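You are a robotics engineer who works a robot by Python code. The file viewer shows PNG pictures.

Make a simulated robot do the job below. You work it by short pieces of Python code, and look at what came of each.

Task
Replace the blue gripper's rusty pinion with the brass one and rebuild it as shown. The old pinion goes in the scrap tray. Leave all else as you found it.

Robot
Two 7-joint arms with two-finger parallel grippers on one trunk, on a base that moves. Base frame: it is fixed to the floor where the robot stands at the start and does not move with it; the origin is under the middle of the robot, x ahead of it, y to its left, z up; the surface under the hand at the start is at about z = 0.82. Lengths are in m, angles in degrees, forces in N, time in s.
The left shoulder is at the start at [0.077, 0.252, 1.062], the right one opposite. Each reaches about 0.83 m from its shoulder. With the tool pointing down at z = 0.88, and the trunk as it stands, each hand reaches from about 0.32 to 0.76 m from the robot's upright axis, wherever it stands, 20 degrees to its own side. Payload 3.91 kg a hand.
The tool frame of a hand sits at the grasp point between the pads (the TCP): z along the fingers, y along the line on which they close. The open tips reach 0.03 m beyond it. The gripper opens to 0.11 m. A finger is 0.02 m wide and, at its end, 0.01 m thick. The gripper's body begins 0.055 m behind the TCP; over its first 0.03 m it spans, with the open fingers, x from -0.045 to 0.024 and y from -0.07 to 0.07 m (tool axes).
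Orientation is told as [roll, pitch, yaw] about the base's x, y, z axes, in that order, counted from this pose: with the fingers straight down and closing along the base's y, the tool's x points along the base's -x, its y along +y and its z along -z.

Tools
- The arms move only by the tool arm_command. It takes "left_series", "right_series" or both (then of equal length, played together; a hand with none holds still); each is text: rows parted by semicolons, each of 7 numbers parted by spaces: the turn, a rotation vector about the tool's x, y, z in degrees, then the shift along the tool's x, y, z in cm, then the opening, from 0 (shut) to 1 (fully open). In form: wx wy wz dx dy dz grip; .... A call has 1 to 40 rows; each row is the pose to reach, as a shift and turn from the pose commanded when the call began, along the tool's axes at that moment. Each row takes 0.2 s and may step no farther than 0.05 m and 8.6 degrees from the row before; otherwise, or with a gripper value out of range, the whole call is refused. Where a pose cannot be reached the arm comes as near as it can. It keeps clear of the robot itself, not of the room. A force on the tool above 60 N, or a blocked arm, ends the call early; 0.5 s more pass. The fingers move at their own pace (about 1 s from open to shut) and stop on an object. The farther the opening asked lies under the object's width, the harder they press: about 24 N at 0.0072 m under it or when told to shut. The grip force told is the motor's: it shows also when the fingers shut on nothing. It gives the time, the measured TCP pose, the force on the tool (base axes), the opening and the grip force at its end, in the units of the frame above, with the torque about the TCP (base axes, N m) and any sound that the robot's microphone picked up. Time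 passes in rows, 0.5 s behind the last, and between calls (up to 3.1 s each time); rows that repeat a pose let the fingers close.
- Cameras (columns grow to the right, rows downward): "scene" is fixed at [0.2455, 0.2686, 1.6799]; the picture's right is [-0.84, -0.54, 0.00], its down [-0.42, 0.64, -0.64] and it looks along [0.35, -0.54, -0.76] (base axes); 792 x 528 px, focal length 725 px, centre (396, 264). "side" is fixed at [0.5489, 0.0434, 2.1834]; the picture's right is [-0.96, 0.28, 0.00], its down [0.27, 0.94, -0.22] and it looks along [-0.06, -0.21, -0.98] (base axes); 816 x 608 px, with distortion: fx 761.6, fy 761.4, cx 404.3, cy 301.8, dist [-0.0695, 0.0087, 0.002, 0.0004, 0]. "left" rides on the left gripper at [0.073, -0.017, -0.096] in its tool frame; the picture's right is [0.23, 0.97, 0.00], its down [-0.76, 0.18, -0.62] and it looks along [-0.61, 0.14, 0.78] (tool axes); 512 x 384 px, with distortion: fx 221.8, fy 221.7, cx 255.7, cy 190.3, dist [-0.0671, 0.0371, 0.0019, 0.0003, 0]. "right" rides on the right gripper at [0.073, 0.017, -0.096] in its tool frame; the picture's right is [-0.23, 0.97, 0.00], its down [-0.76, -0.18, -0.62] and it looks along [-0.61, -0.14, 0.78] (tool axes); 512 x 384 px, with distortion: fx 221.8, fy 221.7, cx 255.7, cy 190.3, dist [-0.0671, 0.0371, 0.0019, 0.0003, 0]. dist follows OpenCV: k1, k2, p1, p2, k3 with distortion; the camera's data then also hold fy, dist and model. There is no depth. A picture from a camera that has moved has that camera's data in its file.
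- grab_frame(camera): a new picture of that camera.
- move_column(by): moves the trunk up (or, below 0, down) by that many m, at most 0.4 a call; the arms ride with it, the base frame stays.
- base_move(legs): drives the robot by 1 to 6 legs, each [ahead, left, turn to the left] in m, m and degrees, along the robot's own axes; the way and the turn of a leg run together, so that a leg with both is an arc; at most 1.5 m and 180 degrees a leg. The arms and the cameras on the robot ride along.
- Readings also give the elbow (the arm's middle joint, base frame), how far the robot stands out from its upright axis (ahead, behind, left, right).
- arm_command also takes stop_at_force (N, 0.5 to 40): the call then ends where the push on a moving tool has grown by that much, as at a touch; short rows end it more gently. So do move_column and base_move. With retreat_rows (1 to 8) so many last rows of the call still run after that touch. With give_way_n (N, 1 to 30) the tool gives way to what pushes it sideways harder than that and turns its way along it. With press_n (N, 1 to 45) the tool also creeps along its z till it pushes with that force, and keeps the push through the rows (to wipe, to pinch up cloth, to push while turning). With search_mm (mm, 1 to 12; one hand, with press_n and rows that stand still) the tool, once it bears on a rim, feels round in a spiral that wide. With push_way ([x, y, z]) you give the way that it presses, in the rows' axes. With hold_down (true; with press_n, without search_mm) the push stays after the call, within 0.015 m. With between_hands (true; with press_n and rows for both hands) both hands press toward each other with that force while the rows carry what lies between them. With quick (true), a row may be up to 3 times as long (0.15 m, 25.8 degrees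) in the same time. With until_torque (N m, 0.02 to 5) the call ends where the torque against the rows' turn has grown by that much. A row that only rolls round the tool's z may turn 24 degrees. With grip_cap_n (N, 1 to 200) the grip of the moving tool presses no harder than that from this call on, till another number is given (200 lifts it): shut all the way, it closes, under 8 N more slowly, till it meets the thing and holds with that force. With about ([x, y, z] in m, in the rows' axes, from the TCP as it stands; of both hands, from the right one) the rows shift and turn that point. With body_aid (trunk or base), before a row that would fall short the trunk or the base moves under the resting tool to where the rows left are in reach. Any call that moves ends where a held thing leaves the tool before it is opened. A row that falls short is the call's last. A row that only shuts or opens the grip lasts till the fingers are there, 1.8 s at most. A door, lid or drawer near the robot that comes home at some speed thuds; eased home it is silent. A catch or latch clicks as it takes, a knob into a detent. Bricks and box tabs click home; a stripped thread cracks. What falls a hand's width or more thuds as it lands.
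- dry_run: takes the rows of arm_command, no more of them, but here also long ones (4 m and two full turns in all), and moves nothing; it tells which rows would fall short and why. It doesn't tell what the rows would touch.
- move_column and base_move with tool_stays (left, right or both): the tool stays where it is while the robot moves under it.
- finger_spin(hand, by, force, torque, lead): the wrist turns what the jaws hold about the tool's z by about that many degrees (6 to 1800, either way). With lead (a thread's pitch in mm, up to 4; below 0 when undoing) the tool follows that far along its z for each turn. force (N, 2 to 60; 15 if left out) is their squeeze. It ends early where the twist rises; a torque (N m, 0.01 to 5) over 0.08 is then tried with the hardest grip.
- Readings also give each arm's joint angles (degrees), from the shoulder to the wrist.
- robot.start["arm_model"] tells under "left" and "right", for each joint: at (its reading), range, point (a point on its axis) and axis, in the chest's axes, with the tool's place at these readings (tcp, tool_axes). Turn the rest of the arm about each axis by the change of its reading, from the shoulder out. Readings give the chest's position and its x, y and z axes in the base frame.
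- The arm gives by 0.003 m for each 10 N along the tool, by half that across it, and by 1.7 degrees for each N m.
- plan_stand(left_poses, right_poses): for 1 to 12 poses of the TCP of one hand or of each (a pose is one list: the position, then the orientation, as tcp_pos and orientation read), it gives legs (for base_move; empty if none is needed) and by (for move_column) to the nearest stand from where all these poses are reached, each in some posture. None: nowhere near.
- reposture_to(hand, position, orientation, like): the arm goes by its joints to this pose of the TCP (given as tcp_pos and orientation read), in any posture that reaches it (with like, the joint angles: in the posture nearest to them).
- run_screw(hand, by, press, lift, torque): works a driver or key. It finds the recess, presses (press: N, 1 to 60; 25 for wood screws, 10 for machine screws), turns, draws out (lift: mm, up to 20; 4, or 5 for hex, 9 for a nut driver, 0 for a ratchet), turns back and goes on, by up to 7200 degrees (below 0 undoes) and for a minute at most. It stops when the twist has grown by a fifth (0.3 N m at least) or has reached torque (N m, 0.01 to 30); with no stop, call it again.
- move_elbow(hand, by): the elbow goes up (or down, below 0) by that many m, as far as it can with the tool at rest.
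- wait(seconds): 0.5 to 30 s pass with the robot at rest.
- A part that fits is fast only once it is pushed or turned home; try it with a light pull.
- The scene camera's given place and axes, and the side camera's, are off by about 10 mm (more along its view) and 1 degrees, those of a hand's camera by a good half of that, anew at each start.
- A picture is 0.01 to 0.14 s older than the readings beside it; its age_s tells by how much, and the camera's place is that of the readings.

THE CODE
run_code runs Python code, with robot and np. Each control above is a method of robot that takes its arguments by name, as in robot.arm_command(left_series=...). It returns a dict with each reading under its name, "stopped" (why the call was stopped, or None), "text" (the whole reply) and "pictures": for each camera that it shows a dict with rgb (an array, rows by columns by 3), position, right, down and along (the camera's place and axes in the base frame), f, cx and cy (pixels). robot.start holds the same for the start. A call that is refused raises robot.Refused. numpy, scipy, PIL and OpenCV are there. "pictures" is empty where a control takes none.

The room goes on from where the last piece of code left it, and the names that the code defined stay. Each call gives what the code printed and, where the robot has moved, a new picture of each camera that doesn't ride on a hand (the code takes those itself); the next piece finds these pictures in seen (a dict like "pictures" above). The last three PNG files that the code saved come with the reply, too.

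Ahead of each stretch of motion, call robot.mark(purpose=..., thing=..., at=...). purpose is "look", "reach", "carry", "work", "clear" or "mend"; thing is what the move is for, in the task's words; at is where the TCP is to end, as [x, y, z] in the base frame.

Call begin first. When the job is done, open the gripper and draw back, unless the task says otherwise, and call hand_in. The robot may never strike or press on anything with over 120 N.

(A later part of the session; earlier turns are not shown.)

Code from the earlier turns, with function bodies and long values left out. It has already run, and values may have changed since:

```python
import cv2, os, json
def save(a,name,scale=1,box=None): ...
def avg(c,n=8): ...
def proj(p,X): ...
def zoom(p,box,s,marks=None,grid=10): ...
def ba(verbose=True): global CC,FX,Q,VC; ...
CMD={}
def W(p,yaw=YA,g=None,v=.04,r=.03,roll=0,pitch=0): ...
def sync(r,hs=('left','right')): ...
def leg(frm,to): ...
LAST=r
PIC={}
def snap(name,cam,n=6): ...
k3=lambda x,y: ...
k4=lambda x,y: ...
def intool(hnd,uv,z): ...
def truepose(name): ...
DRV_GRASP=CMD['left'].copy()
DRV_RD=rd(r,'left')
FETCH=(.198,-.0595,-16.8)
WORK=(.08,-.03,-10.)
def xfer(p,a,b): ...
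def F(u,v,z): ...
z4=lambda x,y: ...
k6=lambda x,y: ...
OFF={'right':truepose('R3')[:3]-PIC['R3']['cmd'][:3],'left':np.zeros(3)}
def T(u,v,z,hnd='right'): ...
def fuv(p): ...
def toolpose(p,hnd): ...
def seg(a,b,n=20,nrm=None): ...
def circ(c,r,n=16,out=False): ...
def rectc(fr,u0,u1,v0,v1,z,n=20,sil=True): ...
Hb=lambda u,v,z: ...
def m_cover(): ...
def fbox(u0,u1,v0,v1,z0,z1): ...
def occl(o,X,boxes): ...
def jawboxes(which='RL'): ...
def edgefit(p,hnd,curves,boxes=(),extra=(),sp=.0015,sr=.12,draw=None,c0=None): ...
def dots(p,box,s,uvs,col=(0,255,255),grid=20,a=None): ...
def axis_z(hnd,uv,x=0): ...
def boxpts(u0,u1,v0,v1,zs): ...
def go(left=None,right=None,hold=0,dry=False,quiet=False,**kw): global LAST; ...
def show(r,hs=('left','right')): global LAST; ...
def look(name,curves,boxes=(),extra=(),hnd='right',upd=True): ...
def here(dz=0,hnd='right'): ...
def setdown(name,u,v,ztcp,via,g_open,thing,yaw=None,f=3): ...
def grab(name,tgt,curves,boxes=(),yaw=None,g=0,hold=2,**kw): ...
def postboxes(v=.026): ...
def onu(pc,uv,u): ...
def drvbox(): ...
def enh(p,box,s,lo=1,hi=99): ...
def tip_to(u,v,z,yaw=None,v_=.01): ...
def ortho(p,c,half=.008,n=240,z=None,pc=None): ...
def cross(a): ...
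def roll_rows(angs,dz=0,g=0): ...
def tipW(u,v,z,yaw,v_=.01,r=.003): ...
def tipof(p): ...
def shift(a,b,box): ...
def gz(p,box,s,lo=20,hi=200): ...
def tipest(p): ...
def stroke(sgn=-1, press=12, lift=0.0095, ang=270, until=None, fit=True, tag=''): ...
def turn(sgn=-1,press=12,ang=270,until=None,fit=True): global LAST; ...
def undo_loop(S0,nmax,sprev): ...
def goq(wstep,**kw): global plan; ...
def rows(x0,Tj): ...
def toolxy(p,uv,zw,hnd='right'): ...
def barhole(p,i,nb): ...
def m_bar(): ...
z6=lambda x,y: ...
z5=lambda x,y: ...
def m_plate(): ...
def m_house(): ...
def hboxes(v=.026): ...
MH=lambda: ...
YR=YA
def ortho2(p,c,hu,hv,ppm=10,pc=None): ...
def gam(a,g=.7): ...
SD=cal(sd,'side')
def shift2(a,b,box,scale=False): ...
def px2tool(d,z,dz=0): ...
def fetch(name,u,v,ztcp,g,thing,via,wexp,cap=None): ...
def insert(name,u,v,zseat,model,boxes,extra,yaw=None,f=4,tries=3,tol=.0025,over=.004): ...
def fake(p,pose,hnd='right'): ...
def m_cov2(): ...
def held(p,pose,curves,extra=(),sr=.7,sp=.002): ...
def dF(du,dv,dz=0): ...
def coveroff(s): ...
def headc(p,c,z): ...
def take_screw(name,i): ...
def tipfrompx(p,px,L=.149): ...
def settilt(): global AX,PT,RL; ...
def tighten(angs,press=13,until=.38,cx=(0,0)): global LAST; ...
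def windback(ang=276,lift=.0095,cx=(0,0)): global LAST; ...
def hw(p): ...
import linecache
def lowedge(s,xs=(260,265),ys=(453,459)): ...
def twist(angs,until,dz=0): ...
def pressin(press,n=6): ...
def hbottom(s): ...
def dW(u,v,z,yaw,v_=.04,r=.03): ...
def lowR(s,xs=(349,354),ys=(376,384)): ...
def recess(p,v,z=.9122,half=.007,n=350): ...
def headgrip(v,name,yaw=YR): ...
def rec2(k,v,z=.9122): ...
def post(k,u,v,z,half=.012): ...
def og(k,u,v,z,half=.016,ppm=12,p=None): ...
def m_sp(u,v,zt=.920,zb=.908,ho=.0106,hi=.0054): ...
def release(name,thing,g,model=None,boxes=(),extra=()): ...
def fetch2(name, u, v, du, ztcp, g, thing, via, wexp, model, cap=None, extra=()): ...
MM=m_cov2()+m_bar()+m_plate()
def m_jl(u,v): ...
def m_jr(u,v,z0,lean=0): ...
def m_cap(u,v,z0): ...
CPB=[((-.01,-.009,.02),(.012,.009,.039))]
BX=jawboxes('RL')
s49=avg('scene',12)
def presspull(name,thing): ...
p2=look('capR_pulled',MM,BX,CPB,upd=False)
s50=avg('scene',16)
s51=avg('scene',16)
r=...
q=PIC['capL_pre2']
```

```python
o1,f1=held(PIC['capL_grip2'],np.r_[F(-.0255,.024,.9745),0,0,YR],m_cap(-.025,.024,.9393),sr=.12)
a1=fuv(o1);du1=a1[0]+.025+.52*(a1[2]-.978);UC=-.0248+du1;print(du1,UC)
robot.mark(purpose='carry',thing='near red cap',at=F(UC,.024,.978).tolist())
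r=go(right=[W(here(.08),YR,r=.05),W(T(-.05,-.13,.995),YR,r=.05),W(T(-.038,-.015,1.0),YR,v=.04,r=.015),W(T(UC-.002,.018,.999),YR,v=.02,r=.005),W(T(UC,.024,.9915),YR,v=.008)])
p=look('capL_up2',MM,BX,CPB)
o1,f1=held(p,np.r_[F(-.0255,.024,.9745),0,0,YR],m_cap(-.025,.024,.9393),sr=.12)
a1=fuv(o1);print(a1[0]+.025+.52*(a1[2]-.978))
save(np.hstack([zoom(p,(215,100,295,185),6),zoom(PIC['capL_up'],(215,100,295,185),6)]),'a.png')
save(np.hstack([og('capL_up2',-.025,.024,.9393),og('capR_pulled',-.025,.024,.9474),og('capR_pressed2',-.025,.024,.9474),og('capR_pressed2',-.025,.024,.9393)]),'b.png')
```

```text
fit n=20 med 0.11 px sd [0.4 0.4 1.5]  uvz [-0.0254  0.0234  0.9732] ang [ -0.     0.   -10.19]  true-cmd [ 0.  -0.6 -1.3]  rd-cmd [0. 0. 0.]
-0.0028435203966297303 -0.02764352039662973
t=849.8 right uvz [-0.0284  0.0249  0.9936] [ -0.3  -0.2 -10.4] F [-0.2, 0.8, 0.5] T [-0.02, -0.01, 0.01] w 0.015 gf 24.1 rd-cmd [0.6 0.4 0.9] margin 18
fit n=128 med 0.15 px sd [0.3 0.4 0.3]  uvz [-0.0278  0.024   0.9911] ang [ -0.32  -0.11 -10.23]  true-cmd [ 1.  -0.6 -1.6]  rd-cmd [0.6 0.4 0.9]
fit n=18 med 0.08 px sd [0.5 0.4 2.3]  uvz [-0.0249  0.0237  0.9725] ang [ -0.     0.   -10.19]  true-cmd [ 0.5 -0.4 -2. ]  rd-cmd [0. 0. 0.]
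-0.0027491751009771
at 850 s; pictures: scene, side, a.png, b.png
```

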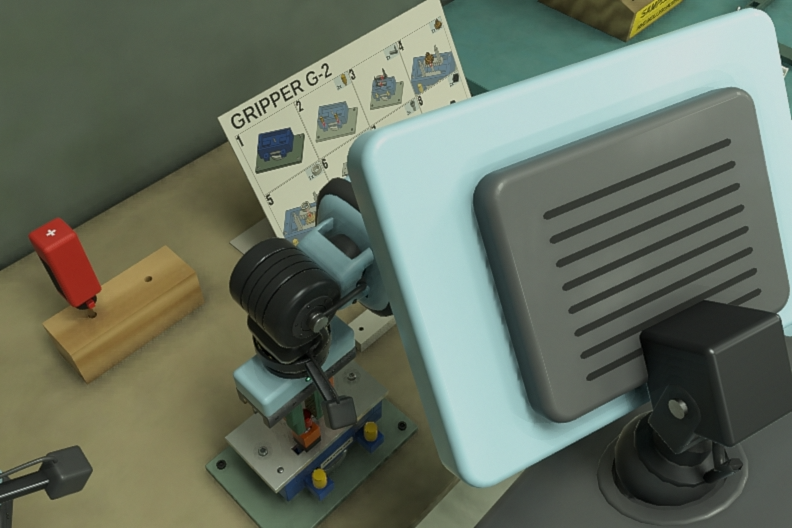

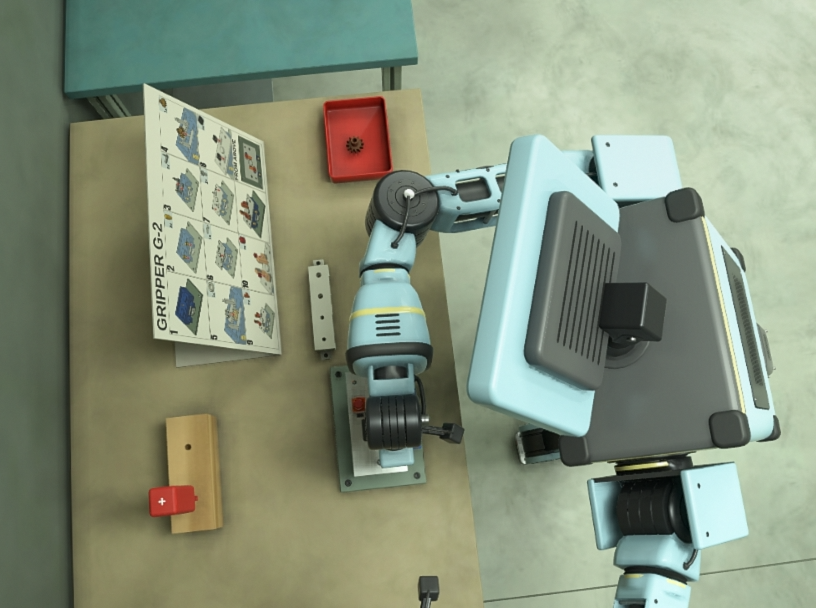

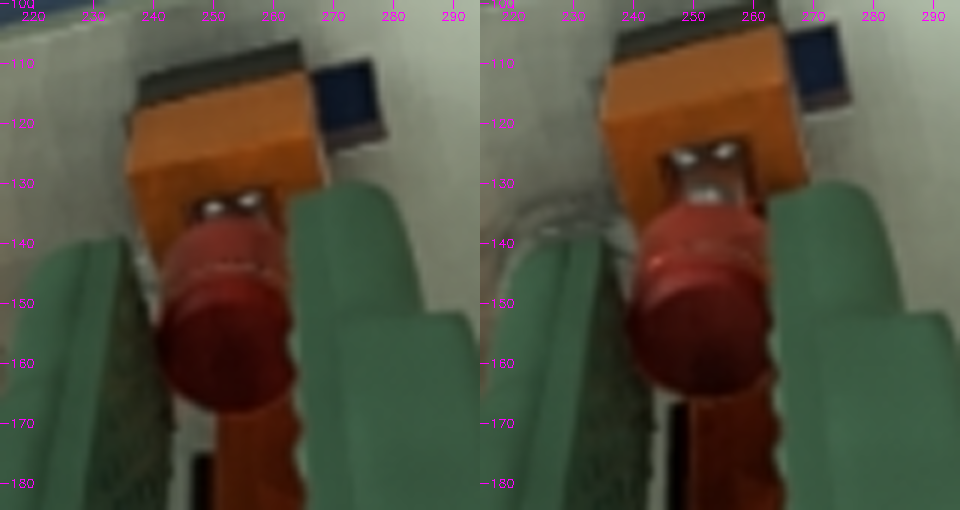

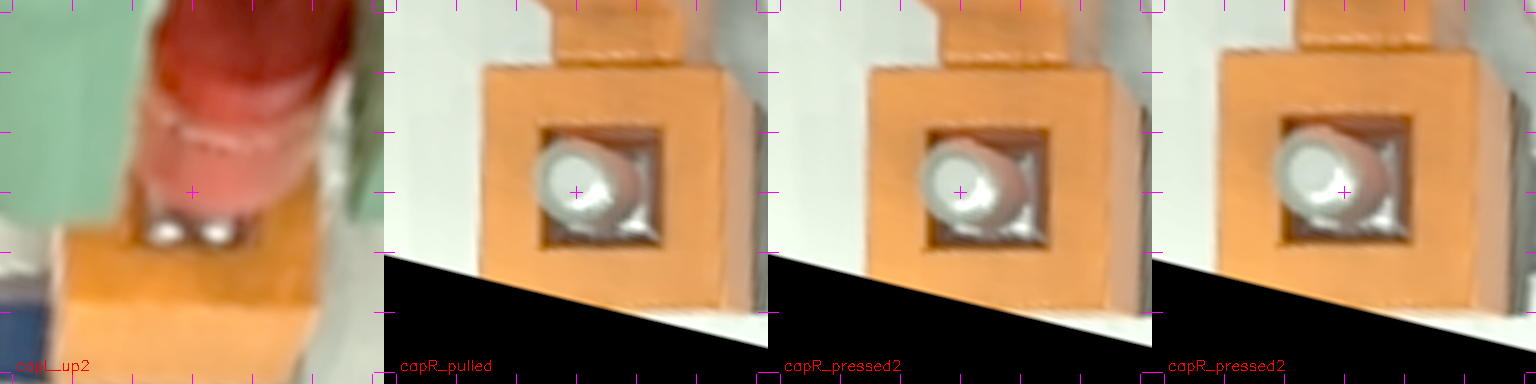

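```python
r=go(right=[W(T(-.0271,.0241,.989),YR,v=.002,r=.001),W(T(-.0271,.0241,.9745),YR,v=.002)],stop_at_force=4)
p=look('capL_touch',MM,BX,CPB)
print('snap' in r['text'],p['true'][2])
if p['true'][2]<.9805:
    robot.mark(purpose='work',thing='near red cap',at=F(-.0271,.0241,.978).tolist())
    r=go(right=[W(here(-.0075),YR,v=.002)],stop_at_force=14)
    p1=look('capL_pressed',MM,BX,CPB,upd=False)
    save(np.hstack([zoom(x,(215,100,295,185),6) for x in(PIC['capL_grip'],p,p1)]),'a.png')
else: save(np.hstack([zoom(x,(215,100,295,185),6) for x in(PIC['capL_grip'],p)]),'a.png')
```

```text
t=852.3 right uvz [-0.0272  0.0256  0.9807] [ -0.1  -0.1 -10.5] F [0.4, 0.8, -0.9] T [0.04, 0.03, -0.01] w 0.015 gf 24.5 rd-cmd [ 1.2  0.9 -0. ] margin 18
   | heard: snap
   | stopped in row 10 (right hand): the force on the tool changed by as much as was asked; the commanded pose now lies on the row's line, as far along as the tool got
fit n=146 med 0.22 px sd [0.3 0.4 0.3]  uvz [-0.0276  0.024   0.9786] ang [ -0.2   -0.15 -10.26]  true-cmd [ 0.4 -0.6 -2.1]  rd-cmd [ 1.2  0.9 -0. ]
True 0.9785543067924112
t=854.1 right uvz [-0.0274  0.026   0.9804] [ -0.1  -0.2 -10.5] F [0.8, 0.1, 0.2] T [0.05, -0.02, 0.0] w 0.015 gf 24.1 rd-cmd [ 1.   1.3 -0. ] margin 18
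   | stopped in row 6 (right hand): the force on the tool changed by as much as was asked; the commanded pose now lies on the row's line, as far along as the tool got
fit n=143 med 0.20 px sd [0.3 0.4 0.3]  uvz [-0.0277  0.0243  0.9784] ang [ -0.21  -0.22 -10.26]  true-cmd [ 0.4 -0.3 -2. ]  rd-cmd [ 1.   1.3 -0. ]
at 854 s; pictures: scene, side, a.png
```

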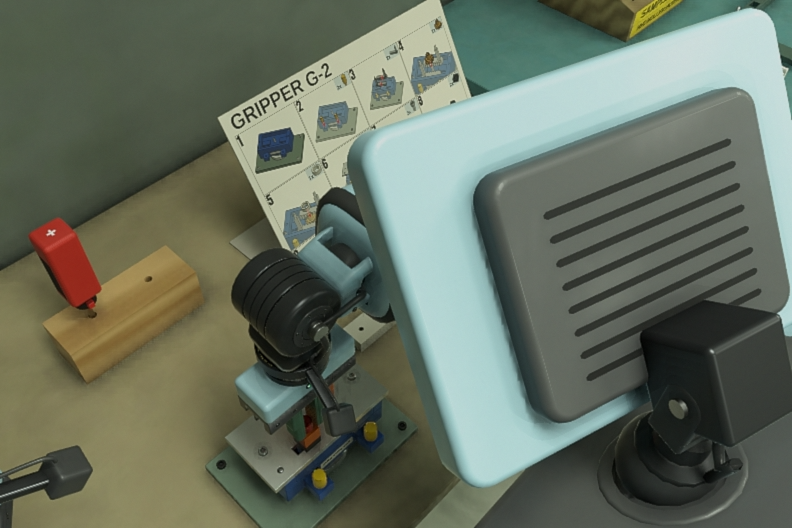

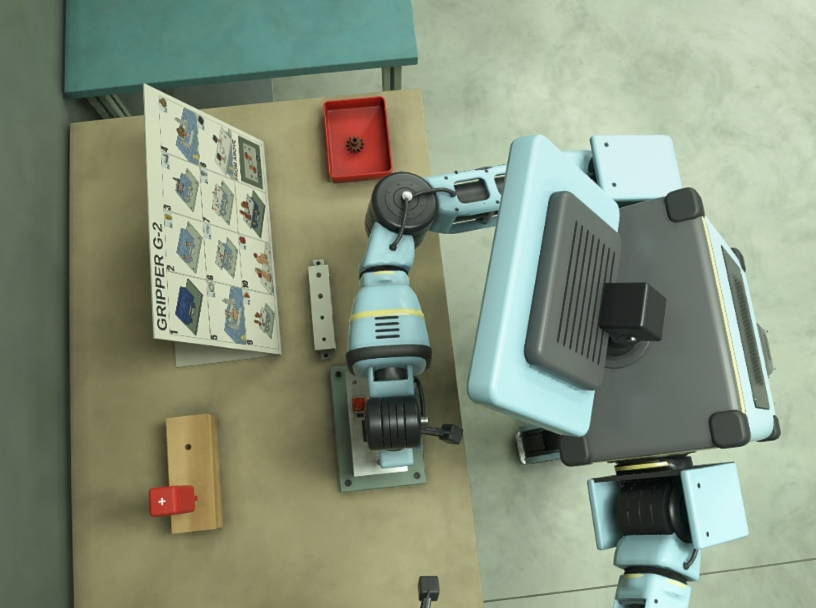

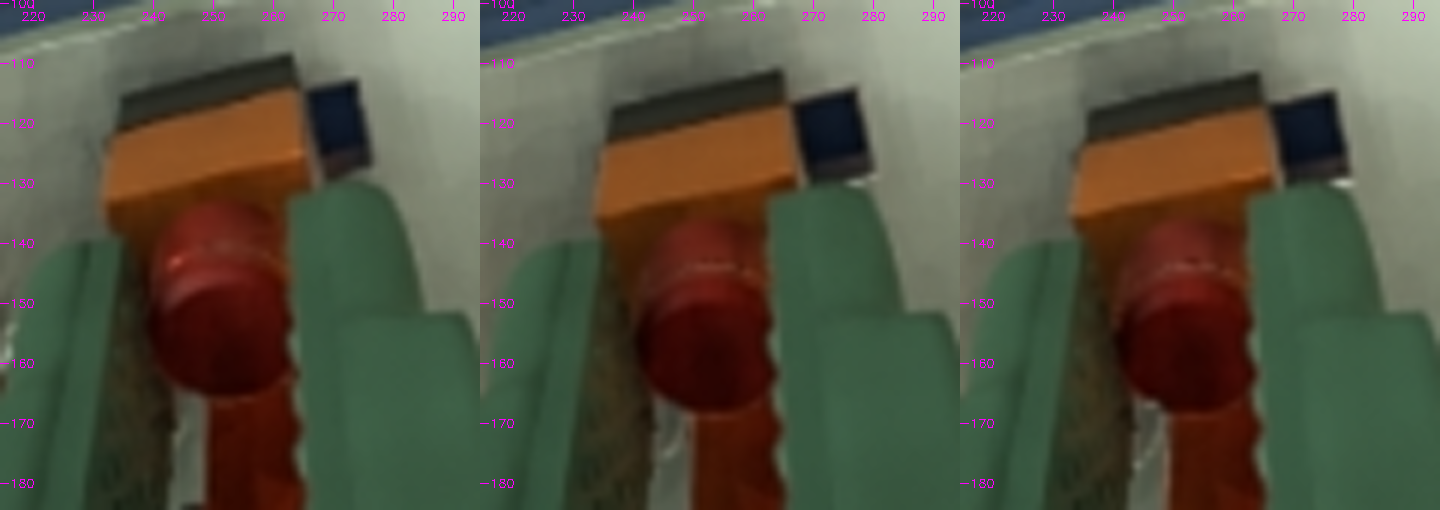

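```python
s52=avg('scene',16);d52=avg('side',16)
r=go(right=[W(here(.005),YR,v=.0015)],hold=2,stop_at_force=5)
p2=look('capL_pulled',MM,BX,CPB,upd=False)
assert 'heard' not in r['text']
dz=.0049 if not r['stopped'] else CMD['right'][2]-PIC['capL_pressed']['cmd'][2]
robot.mark(purpose='work',thing='near jaw (trying the brass pinion)',at=F(-.0275,.0285,.978).tolist())
r=go(right=[W(here(-dz-.0005),YR,v=.002,r=0)],quiet=True)
r=go(right=[W(here()+dF(0,.0045),YR,v=.0012)],hold=1,stop_at_force=6)
p3=look('capL_slid',MM,BX,CPB,upd=False)
s53=avg('scene',16);d53=avg('side',16)
save(np.hstack([zoom(x,(215,100,295,185),6) for x in(PIC['capL_pressed'],p2,p3)]),'a.png')
save(np.hstack([gz(s,(345,390,375,420),14) for s in(d52,d53)]+[gam(gz(s,(290,345,350,405),7)) for s in(s52,s53)]),'b.png')
print('far cap shift in side cam',shift(d52,d53,(350,396,362,412)))
```

```text
t=855.9 right uvz [-0.0271  0.0233  0.9823] [ -0.1  -0.1 -10.5] F [-0.4, -0.2, -2.6] T [0.01, 0.01, -0.02] w 0.015 gf 24.2 rd-cmd [ 0.9 -1.4 -0. ] margin 18
   | stopped in row 6 (right hand): the force on the tool changed by as much as was asked; the commanded pose now lies on the row's line, as far along as the tool got
fit n=146 med 0.21 px sd [0.3 0.4 0.3]  uvz [-0.0268  0.0243  0.9811] ang [ -0.17  -0.11 -10.3 ]  true-cmd [ 1.3 -0.5 -1.2]  rd-cmd [ 0.9 -1.4 -0. ]
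t=858.0 right uvz [-0.0276  0.0285  0.9808] [ -0.2  -0.2 -10.5] F [-0.7, -0.5, 0.5] T [-0.05, -0.02, -0.01] w 0.015 gf 23.4 rd-cmd [ 0.5 -0.6  0.9] margin 18
fit n=144 med 0.12 px sd [0.3 0.4 0.3]  uvz [-0.0273  0.0283  0.978 ] ang [ -0.4   -0.11 -10.26]  true-cmd [ 0.8 -0.8 -1.9]  rd-cmd [ 0.5 -0.6  0.9]
far cap shift in side cam (array([0.  , 0.04]), 2.6)
at 858 s; pictures: scene, side, a.png, b.png
```

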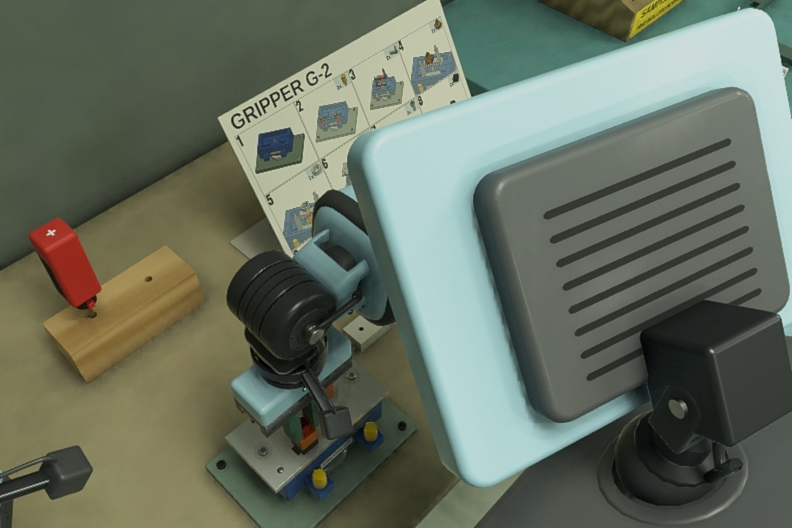

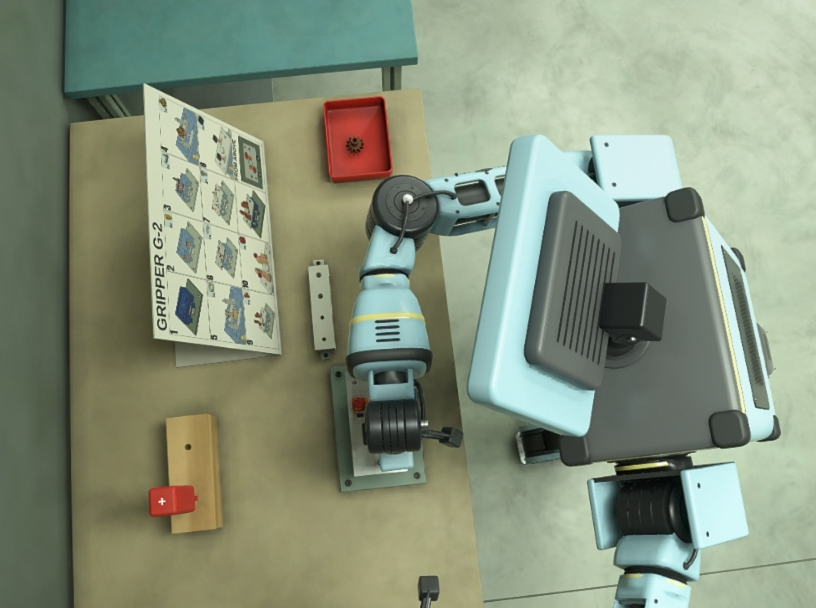

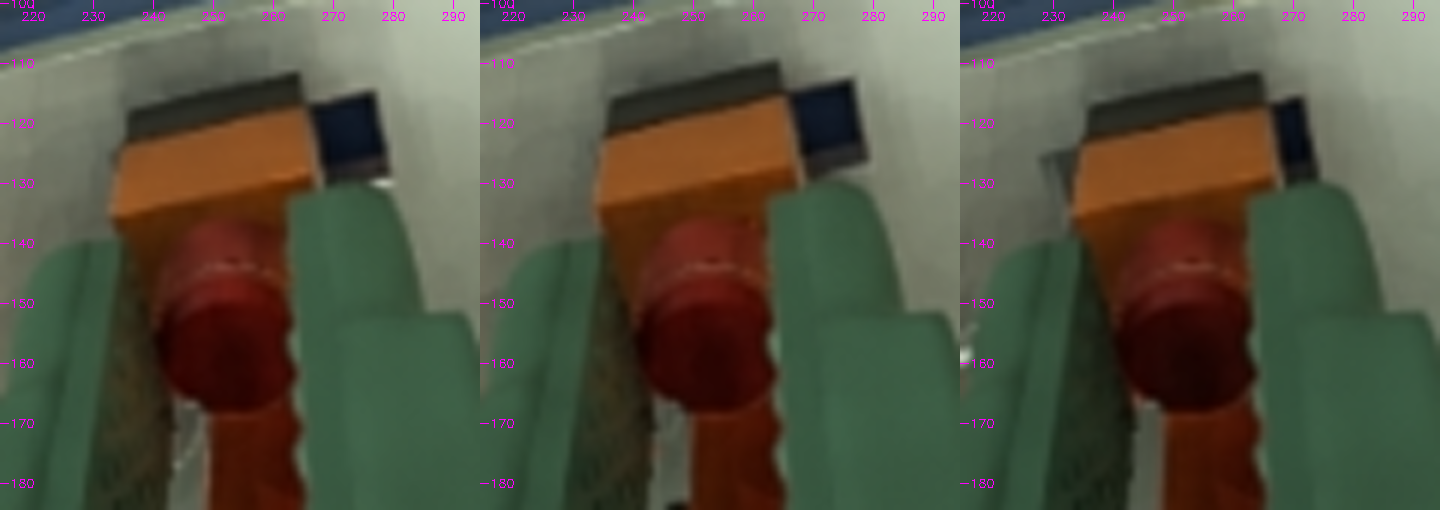

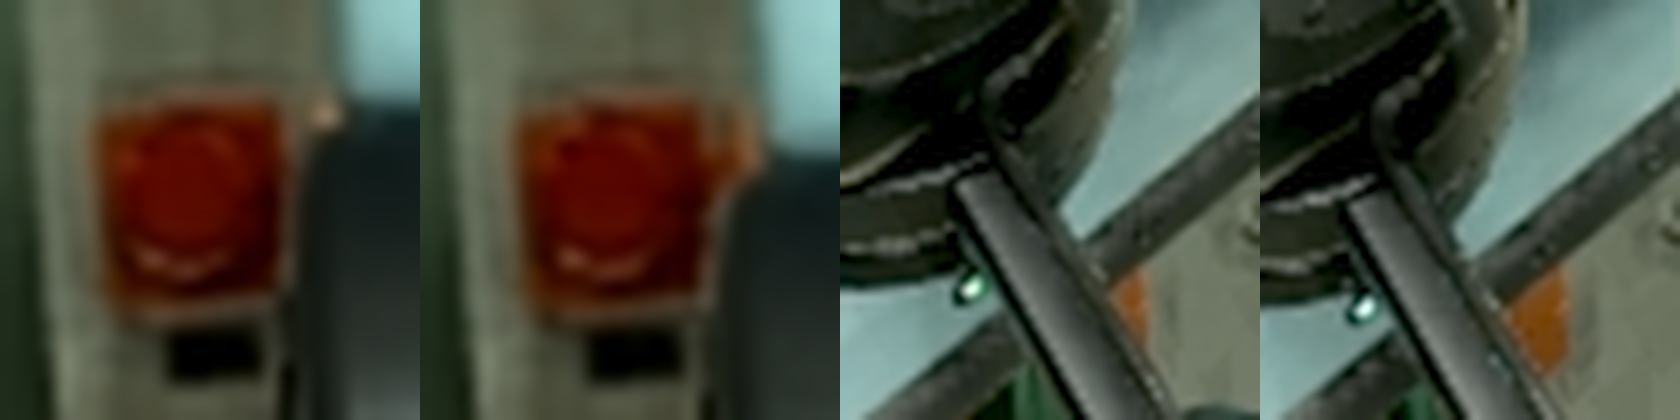

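```python
r=go(right=[W(here()+dF(0,.0045),YR,v=.0012)],hold=1,stop_at_force=6)
p4=look('capL_slid2',MM,BX,CPB,upd=False)
s54=avg('scene',16);d54=avg('side',16)
save(np.hstack([gz(s,(345,390,375,420),14) for s in(d52,d53,d54)]),'b.png')
print('far cap shift in side cam',shift(d52,d54,(350,396,362,412)))
save(np.hstack([gam(PIC[k]['rgb'][:270]) for k in('open1','new_set')]),'a.png',1.5)
```

```text
t=859.6 right uvz [-0.0269  0.0337  0.9798] [ -0.5  -0.2 -10.5] F [-1.2, -2.0, 0.6] T [-0.12, 0.06, -0.01] w 0.015 gf 23.4 rd-cmd [ 1.3 -0.  -0.1] margin 18
fit n=140 med 0.16 px sd [0.3 0.4 0.3]  uvz [-0.027   0.0326  0.9782] ang [ -0.56  -0.09 -10.33]  true-cmd [ 1.  -1.1 -1.7]  rd-cmd [ 1.3 -0.  -0.1]
far cap shift in side cam (array([0.01, 0.35]), 10.9)
at 860 s; pictures: scene, side, b.png, a.png
```

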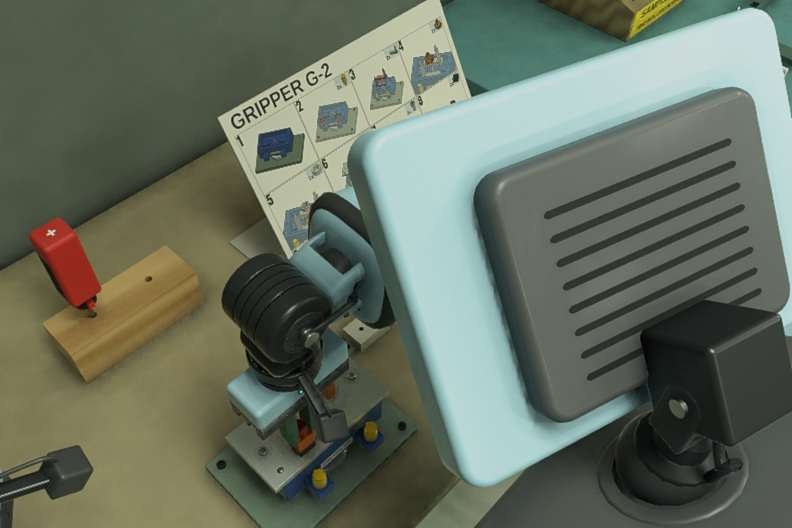

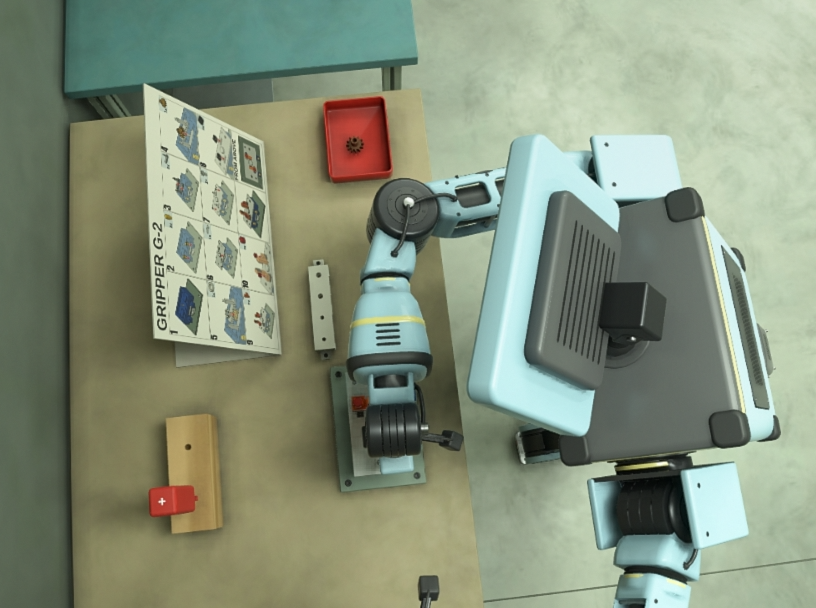

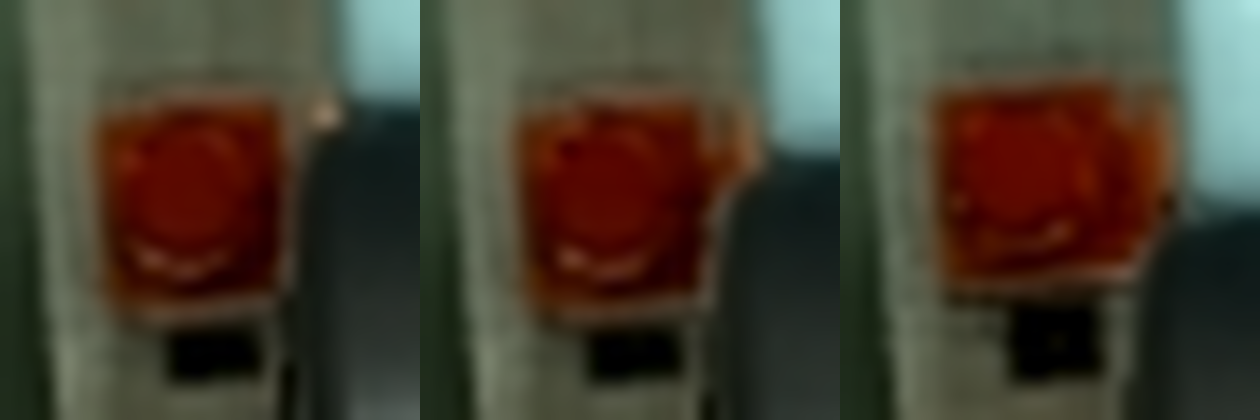

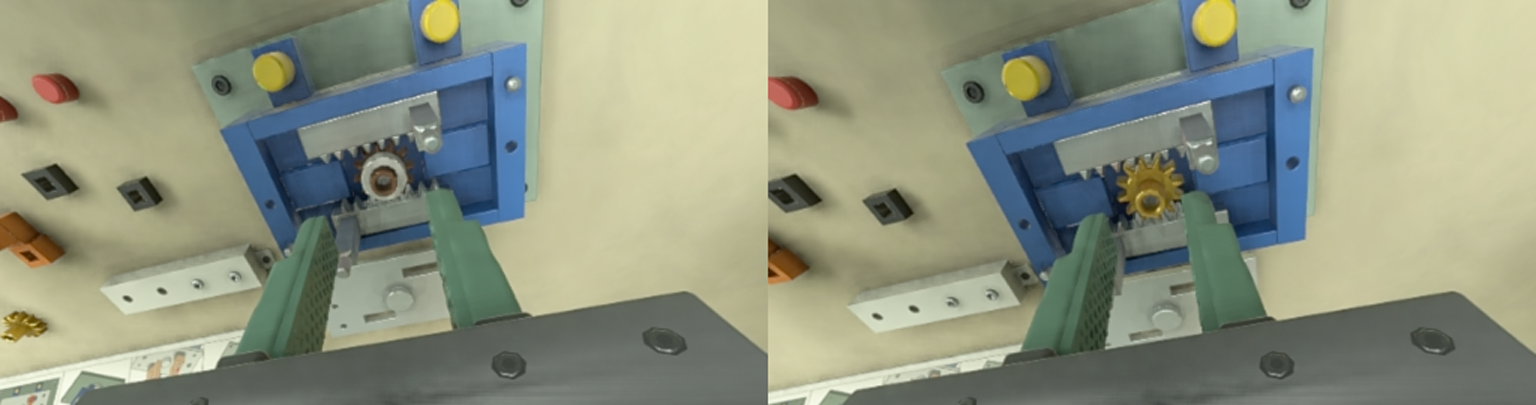

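```python
def farv(d):
    # far jaw's place along the slot from the side camera: outer edge of its block
    im=d['rgbf'];red=(im[...,0]-im[...,1])/(im.sum(2)+1)
    pr=red[392:416,353:357].mean(1);lo,hi=pr[:2].mean(),pr[9:14].mean();w=np.clip((pr-lo)/(hi-lo),0,1)
    return 392+9-w[:9].sum(),392+14+w[14:].sum()
print([np.round(farv(d),2) for d in(d52,d53,d54)],proj(SD,F(.025,-.0275,.9393))-proj(SD,F(.025,-.0265,.9393)))
OFF['right']=PIC['capL_slid']['true'][:3]-PIC['capL_slid']['cmd'][:3]
z=CMD['right'][2]+OFF['right'][2]
r=go(right=[W(T(-.0274,.0222,z),YR,v=.002)],hold=1,stop_at_force=6)
p5=look('capL_slid3',MM,BX,CPB,upd=False);d55=avg('side',16)
print(np.round(farv(d55),2))
save(np.hstack([gz(s,(345,390,375,420),14) for s in(d52,d54,d55)]),'b.png')
```

```text
[array([398.37, 410.48], dtype=float32), array([398.62, 410.51], dtype=float32), array([396.88, 409.81], dtype=float32)] [-0.0572 -0.6134]
t=861.4 right uvz [-0.0281  0.0226  0.9806] [ -0.1  -0.1 -10.3] F [-0.3, 3.5, 0.7] T [0.16, 0.02, 0.0] w 0.015 gf 24.2 rd-cmd [ 0.2 -0.3  0.7] margin 18
fit n=146 med 0.17 px sd [0.3 0.4 0.3]  uvz [-0.0276  0.0231  0.9785] ang [ -0.03  -0.05 -10.14]  true-cmd [ 0.7  0.1 -1.4]  rd-cmd [ 0.2 -0.3  0.7]
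[398.7  411.23]
at 861 s; pictures: scene, side, b.png
```

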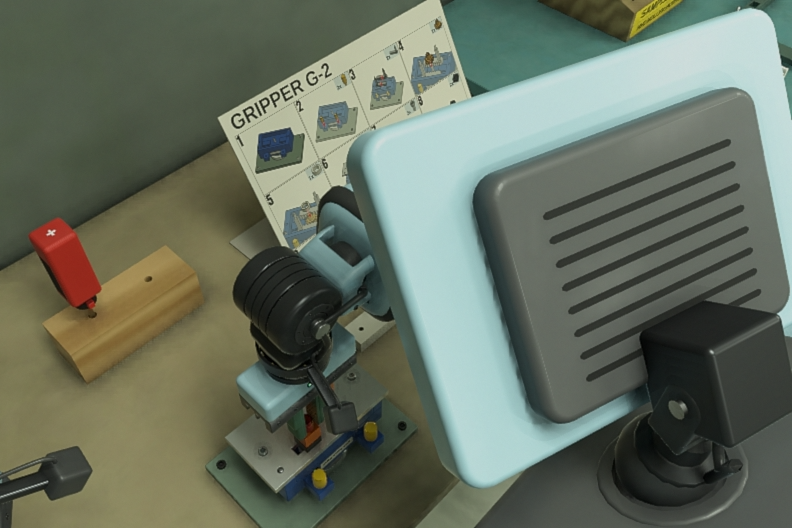

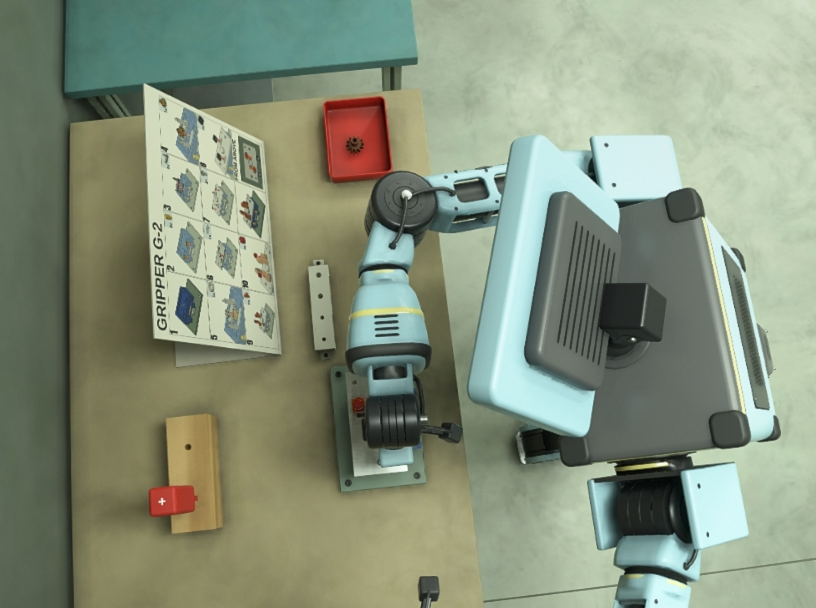

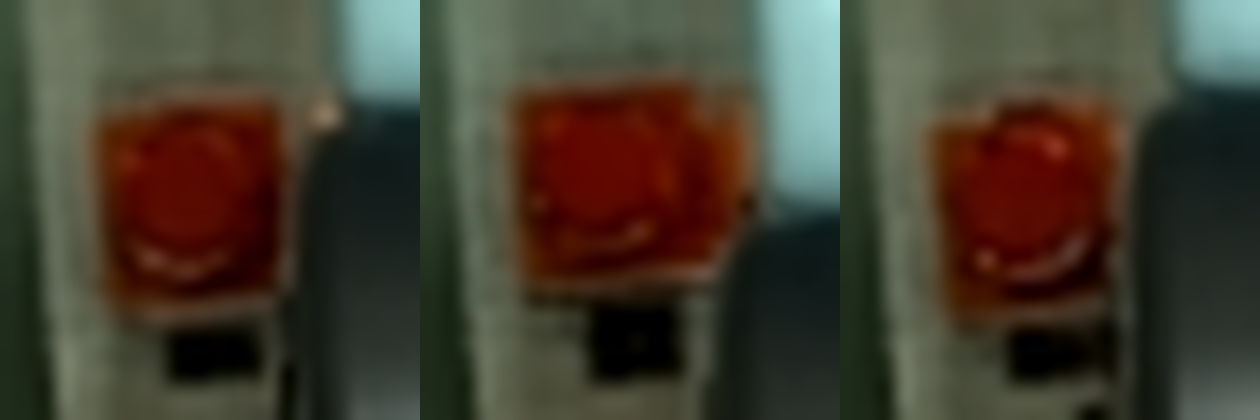

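```python
r=go(right=[W(here()+dF(0,.0038),YR,v=.002)],quiet=True,stop_at_force=8)
p6=look('capL_slid4',MM,BX,CPB)
robot.mark(purpose='clear',thing='near red cap',at=F(-.10,-.30,1.03).tolist())
r=go(right=[W(here(),YR,.25)],hold=1,quiet=True);print(r['right_grip_width'],r['right_wrist_force'])
assert r['right_grip_width']>.022
r=go(right=[W(here(.022)+dF(-.001,0),YR,v=.012,r=.008),W(T(-.042,.018,1.03),YR,v=.025,r=.02),W(T(-.075,-.12,1.04),YR,r=.05),W(T(-.10,-.30,1.03),YR)])
s56=avg('scene',24);d56=avg('side',24)
st=robot.start['pictures']
save(np.hstack([zoom(st['scene'],(200,330,420,528),3,grid=0),zoom(s56,(200,330,420,528),3,grid=0)]),'a.png')
save(np.hstack([zoom(st['side'],(325,350,435,500),5,grid=0),zoom(d56,(325,350,435,500),5,grid=0)]),'b.png')
```

```text
fit n=144 med 0.20 px sd [0.3 0.4 0.3]  uvz [-0.0274  0.0256  0.9785] ang [ -0.28  -0.17 -10.28]  true-cmd [ 0.7 -1.2 -1.4]  rd-cmd [ 1.8 -1.5  0.6]
0.027 [-1.0, -0.6, 0.1]
t=866.2 right uvz [-0.1033 -0.297   1.034 ] [ -0.2  -0.2 -10.4] F [-0.7, -1.0, 0.6] T [0.0, 0.04, -0.02] w 0.027 gf 0.0 rd-cmd [-2.   2.3  2.6] margin 9
at 866 s; pictures: scene, side, a.png, b.png
```

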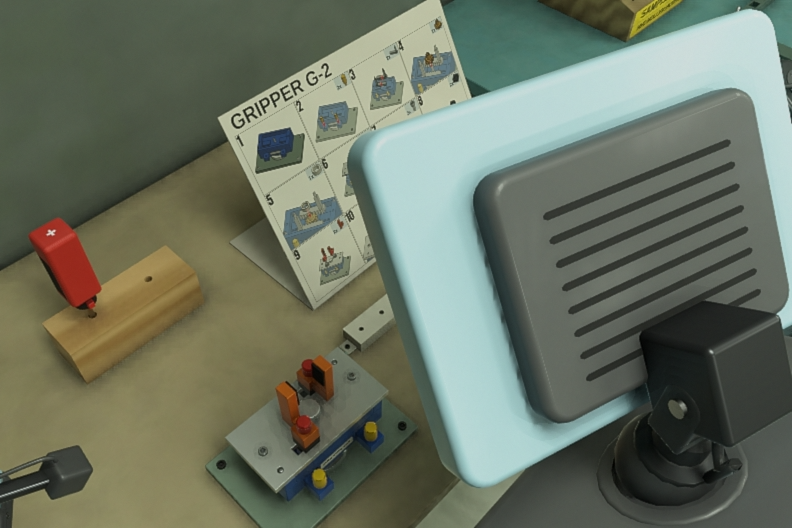

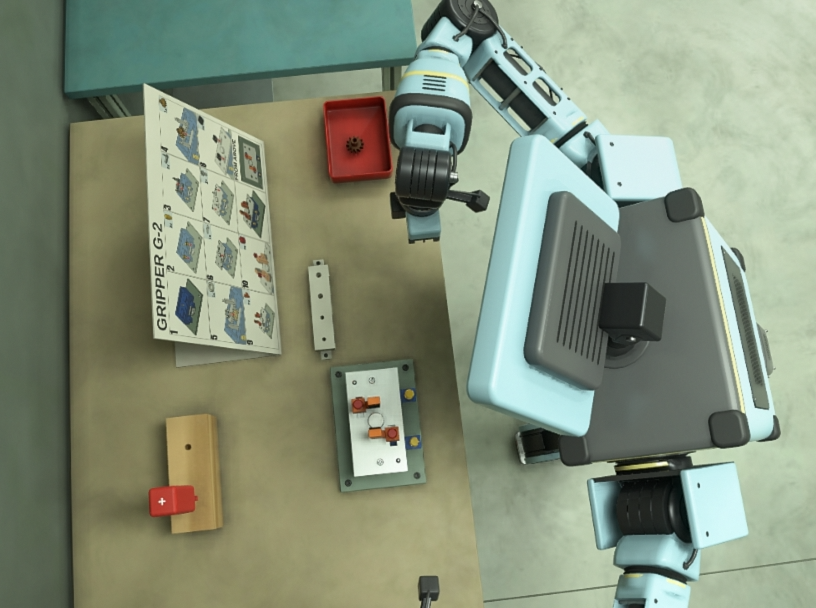

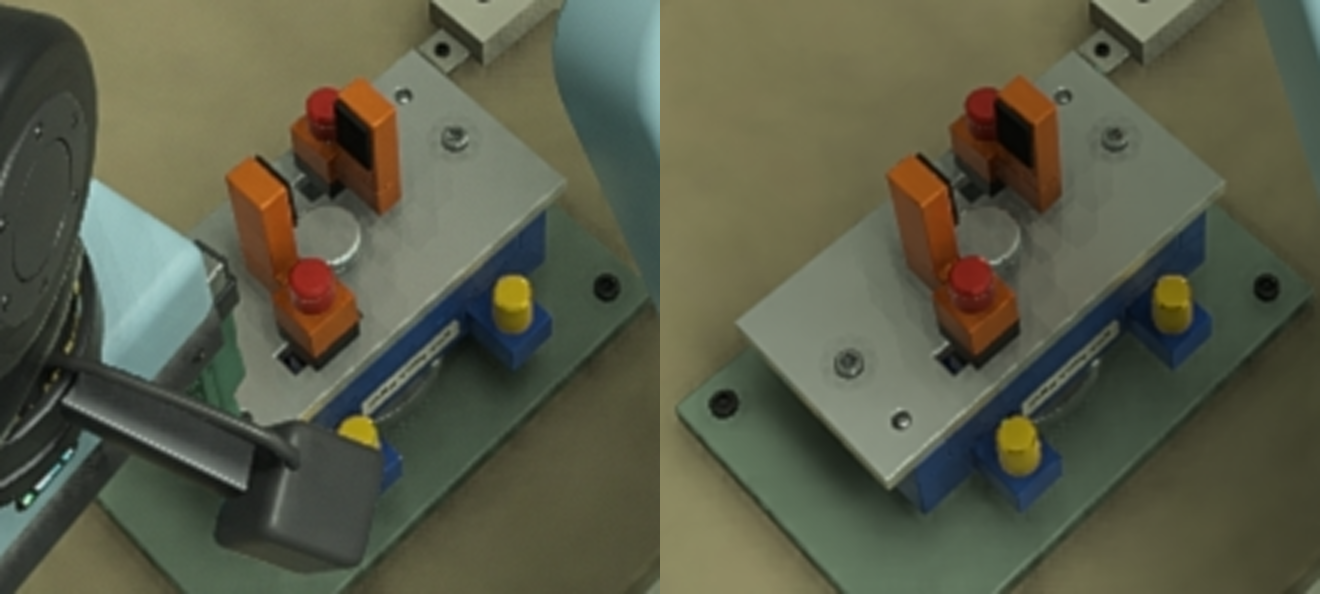

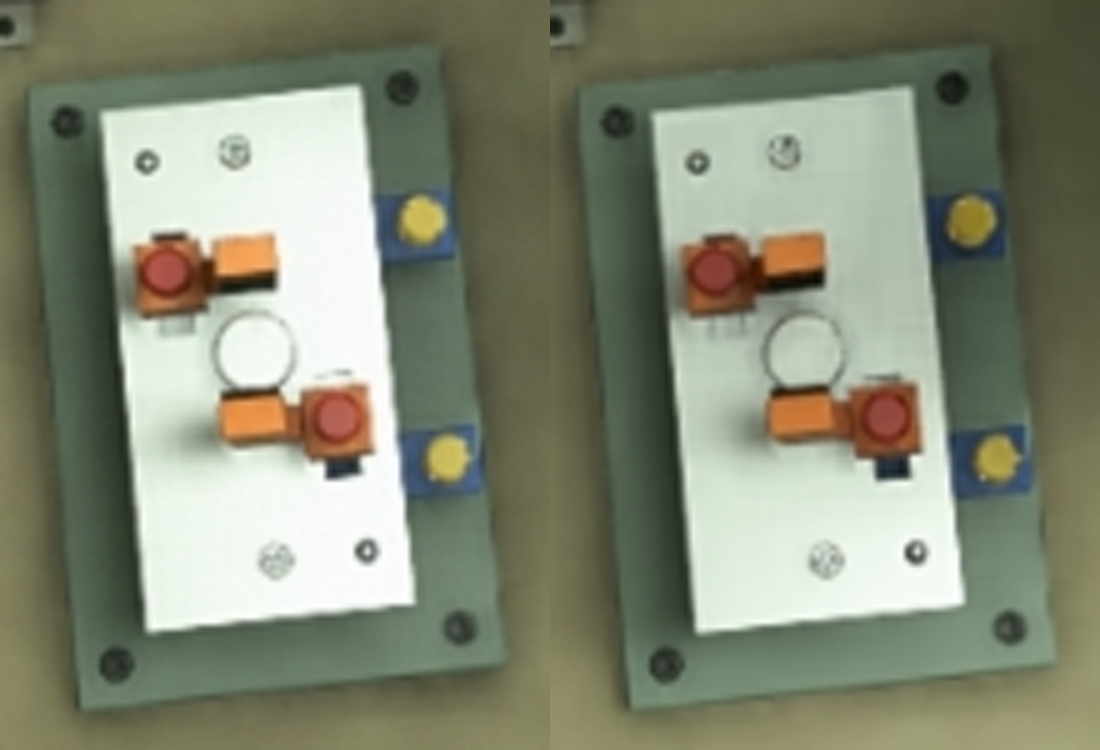

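```python
d57=avg('side',40)
src=np.float32([[153.5,339],[145,85],[265,138],[281,354]]);dst=np.float32([[0,0],[1400,0],[1400,1000],[0,1000]])
H=cv2.getPerspectiveTransform(src,dst);save(np.clip(cv2.warpPerspective(d57['rgbf'],H,(1400,1000),flags=cv2.INTER_CUBIC)*1.15,0,255).astype(np.uint8),'a.png')
print(WORK,FETCH,leg(WORK,FETCH),LAST['robot x, y, heading'],LAST['chest position'],LAST['trunk travel left (down, up)'])
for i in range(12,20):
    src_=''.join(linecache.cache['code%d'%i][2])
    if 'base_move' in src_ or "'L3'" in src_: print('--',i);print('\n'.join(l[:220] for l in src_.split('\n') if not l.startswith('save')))
```

```text
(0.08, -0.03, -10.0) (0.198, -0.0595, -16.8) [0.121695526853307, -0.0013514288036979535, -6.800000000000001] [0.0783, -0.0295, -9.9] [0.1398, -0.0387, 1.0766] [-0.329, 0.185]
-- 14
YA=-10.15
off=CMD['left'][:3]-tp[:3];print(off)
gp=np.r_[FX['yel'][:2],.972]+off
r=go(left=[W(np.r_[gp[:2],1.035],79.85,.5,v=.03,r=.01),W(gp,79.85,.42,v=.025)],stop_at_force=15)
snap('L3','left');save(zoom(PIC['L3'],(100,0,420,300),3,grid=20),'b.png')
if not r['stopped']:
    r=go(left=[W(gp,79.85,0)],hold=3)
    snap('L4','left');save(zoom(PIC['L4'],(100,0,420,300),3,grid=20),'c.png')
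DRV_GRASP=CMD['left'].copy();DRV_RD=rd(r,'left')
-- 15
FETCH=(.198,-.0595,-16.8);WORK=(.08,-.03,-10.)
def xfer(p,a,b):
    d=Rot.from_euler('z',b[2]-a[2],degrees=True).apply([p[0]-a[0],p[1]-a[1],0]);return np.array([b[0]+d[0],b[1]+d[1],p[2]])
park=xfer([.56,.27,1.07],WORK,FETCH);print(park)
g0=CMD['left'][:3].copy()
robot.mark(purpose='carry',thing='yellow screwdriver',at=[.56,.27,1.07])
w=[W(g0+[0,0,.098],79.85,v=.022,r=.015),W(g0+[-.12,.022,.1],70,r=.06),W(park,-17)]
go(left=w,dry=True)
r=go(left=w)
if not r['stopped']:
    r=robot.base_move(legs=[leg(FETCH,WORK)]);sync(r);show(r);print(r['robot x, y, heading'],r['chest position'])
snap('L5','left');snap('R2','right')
at 866 s; pictures: a.png
```

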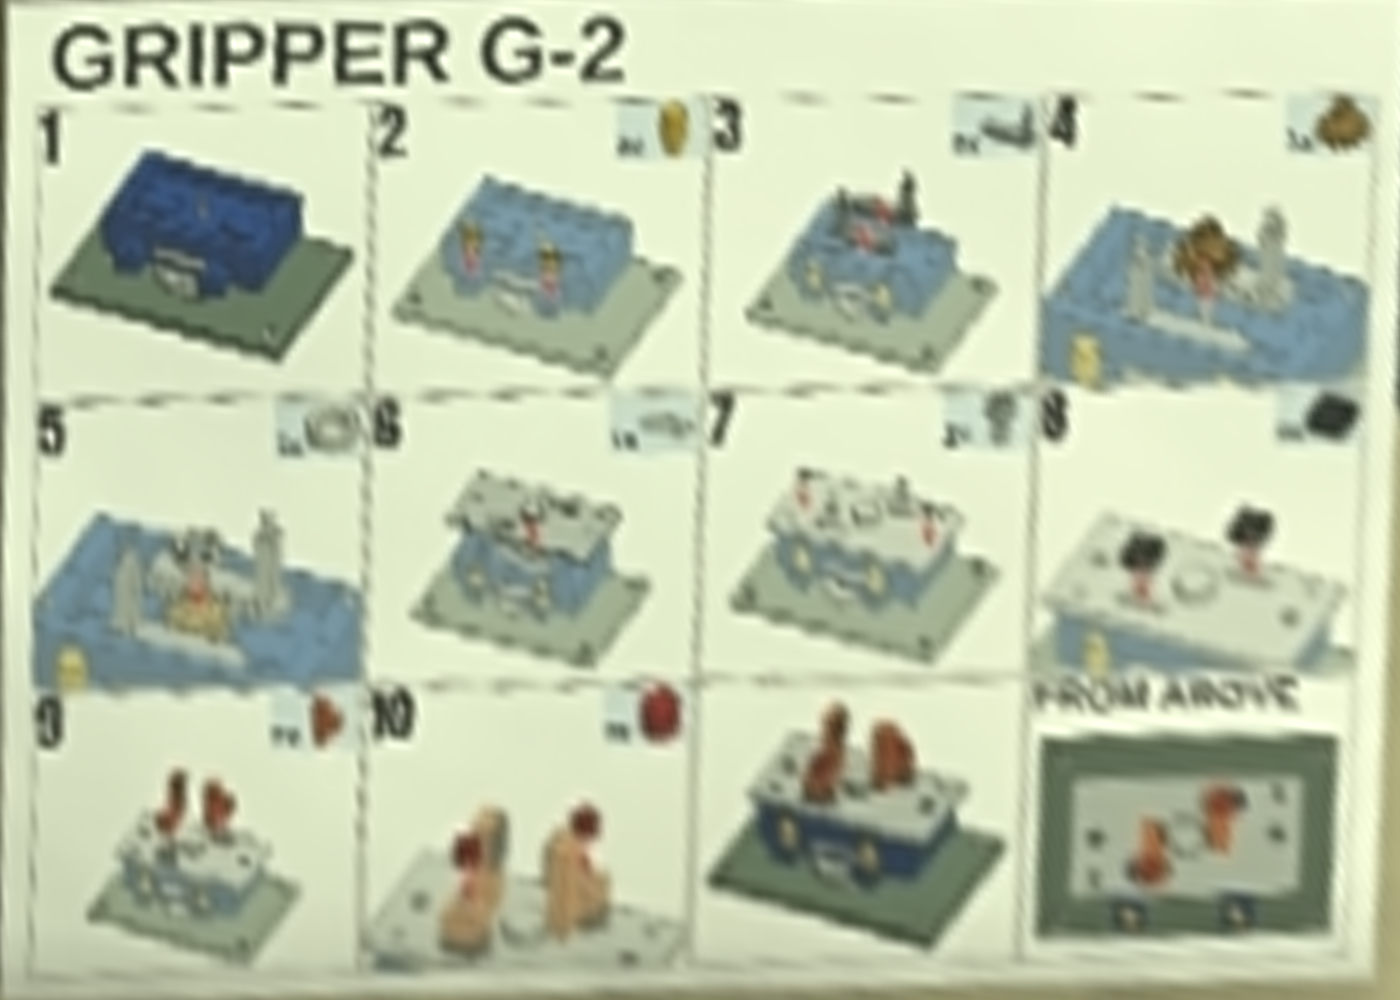

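```python
n=len([k for k in linecache.cache if k.startswith('code')])
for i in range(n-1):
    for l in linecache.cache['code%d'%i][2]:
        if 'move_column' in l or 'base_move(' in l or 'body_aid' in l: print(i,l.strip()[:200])
print(robot.start['chest position'],robot.start['trunk travel left (down, up)'],LAST['stands out'])
print(DRV_GRASP,DRV_RD,FX['yel'])
pl=snap('Dq','left',16);save(np.hstack([enh(pl,(235,95,275,135),16),enh(PIC['Dp'],(235,95,275,135),16)]),'a.png');print(tipest(pl),hw(pl))
save(np.hstack([zoom(d57,(150,405,230,540),5),zoom(s56,(30,215,210,390),4)[:675]]),'b.png')
```

```text
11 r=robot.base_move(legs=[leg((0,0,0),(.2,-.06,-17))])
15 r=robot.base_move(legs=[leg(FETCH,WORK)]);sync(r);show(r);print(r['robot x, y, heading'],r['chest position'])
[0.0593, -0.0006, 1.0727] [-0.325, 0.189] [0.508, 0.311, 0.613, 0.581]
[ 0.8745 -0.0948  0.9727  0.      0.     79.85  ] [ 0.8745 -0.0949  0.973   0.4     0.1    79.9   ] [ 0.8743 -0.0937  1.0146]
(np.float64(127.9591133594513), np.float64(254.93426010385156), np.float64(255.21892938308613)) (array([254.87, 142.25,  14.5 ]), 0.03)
at 866 s; pictures: a.png, b.png
```

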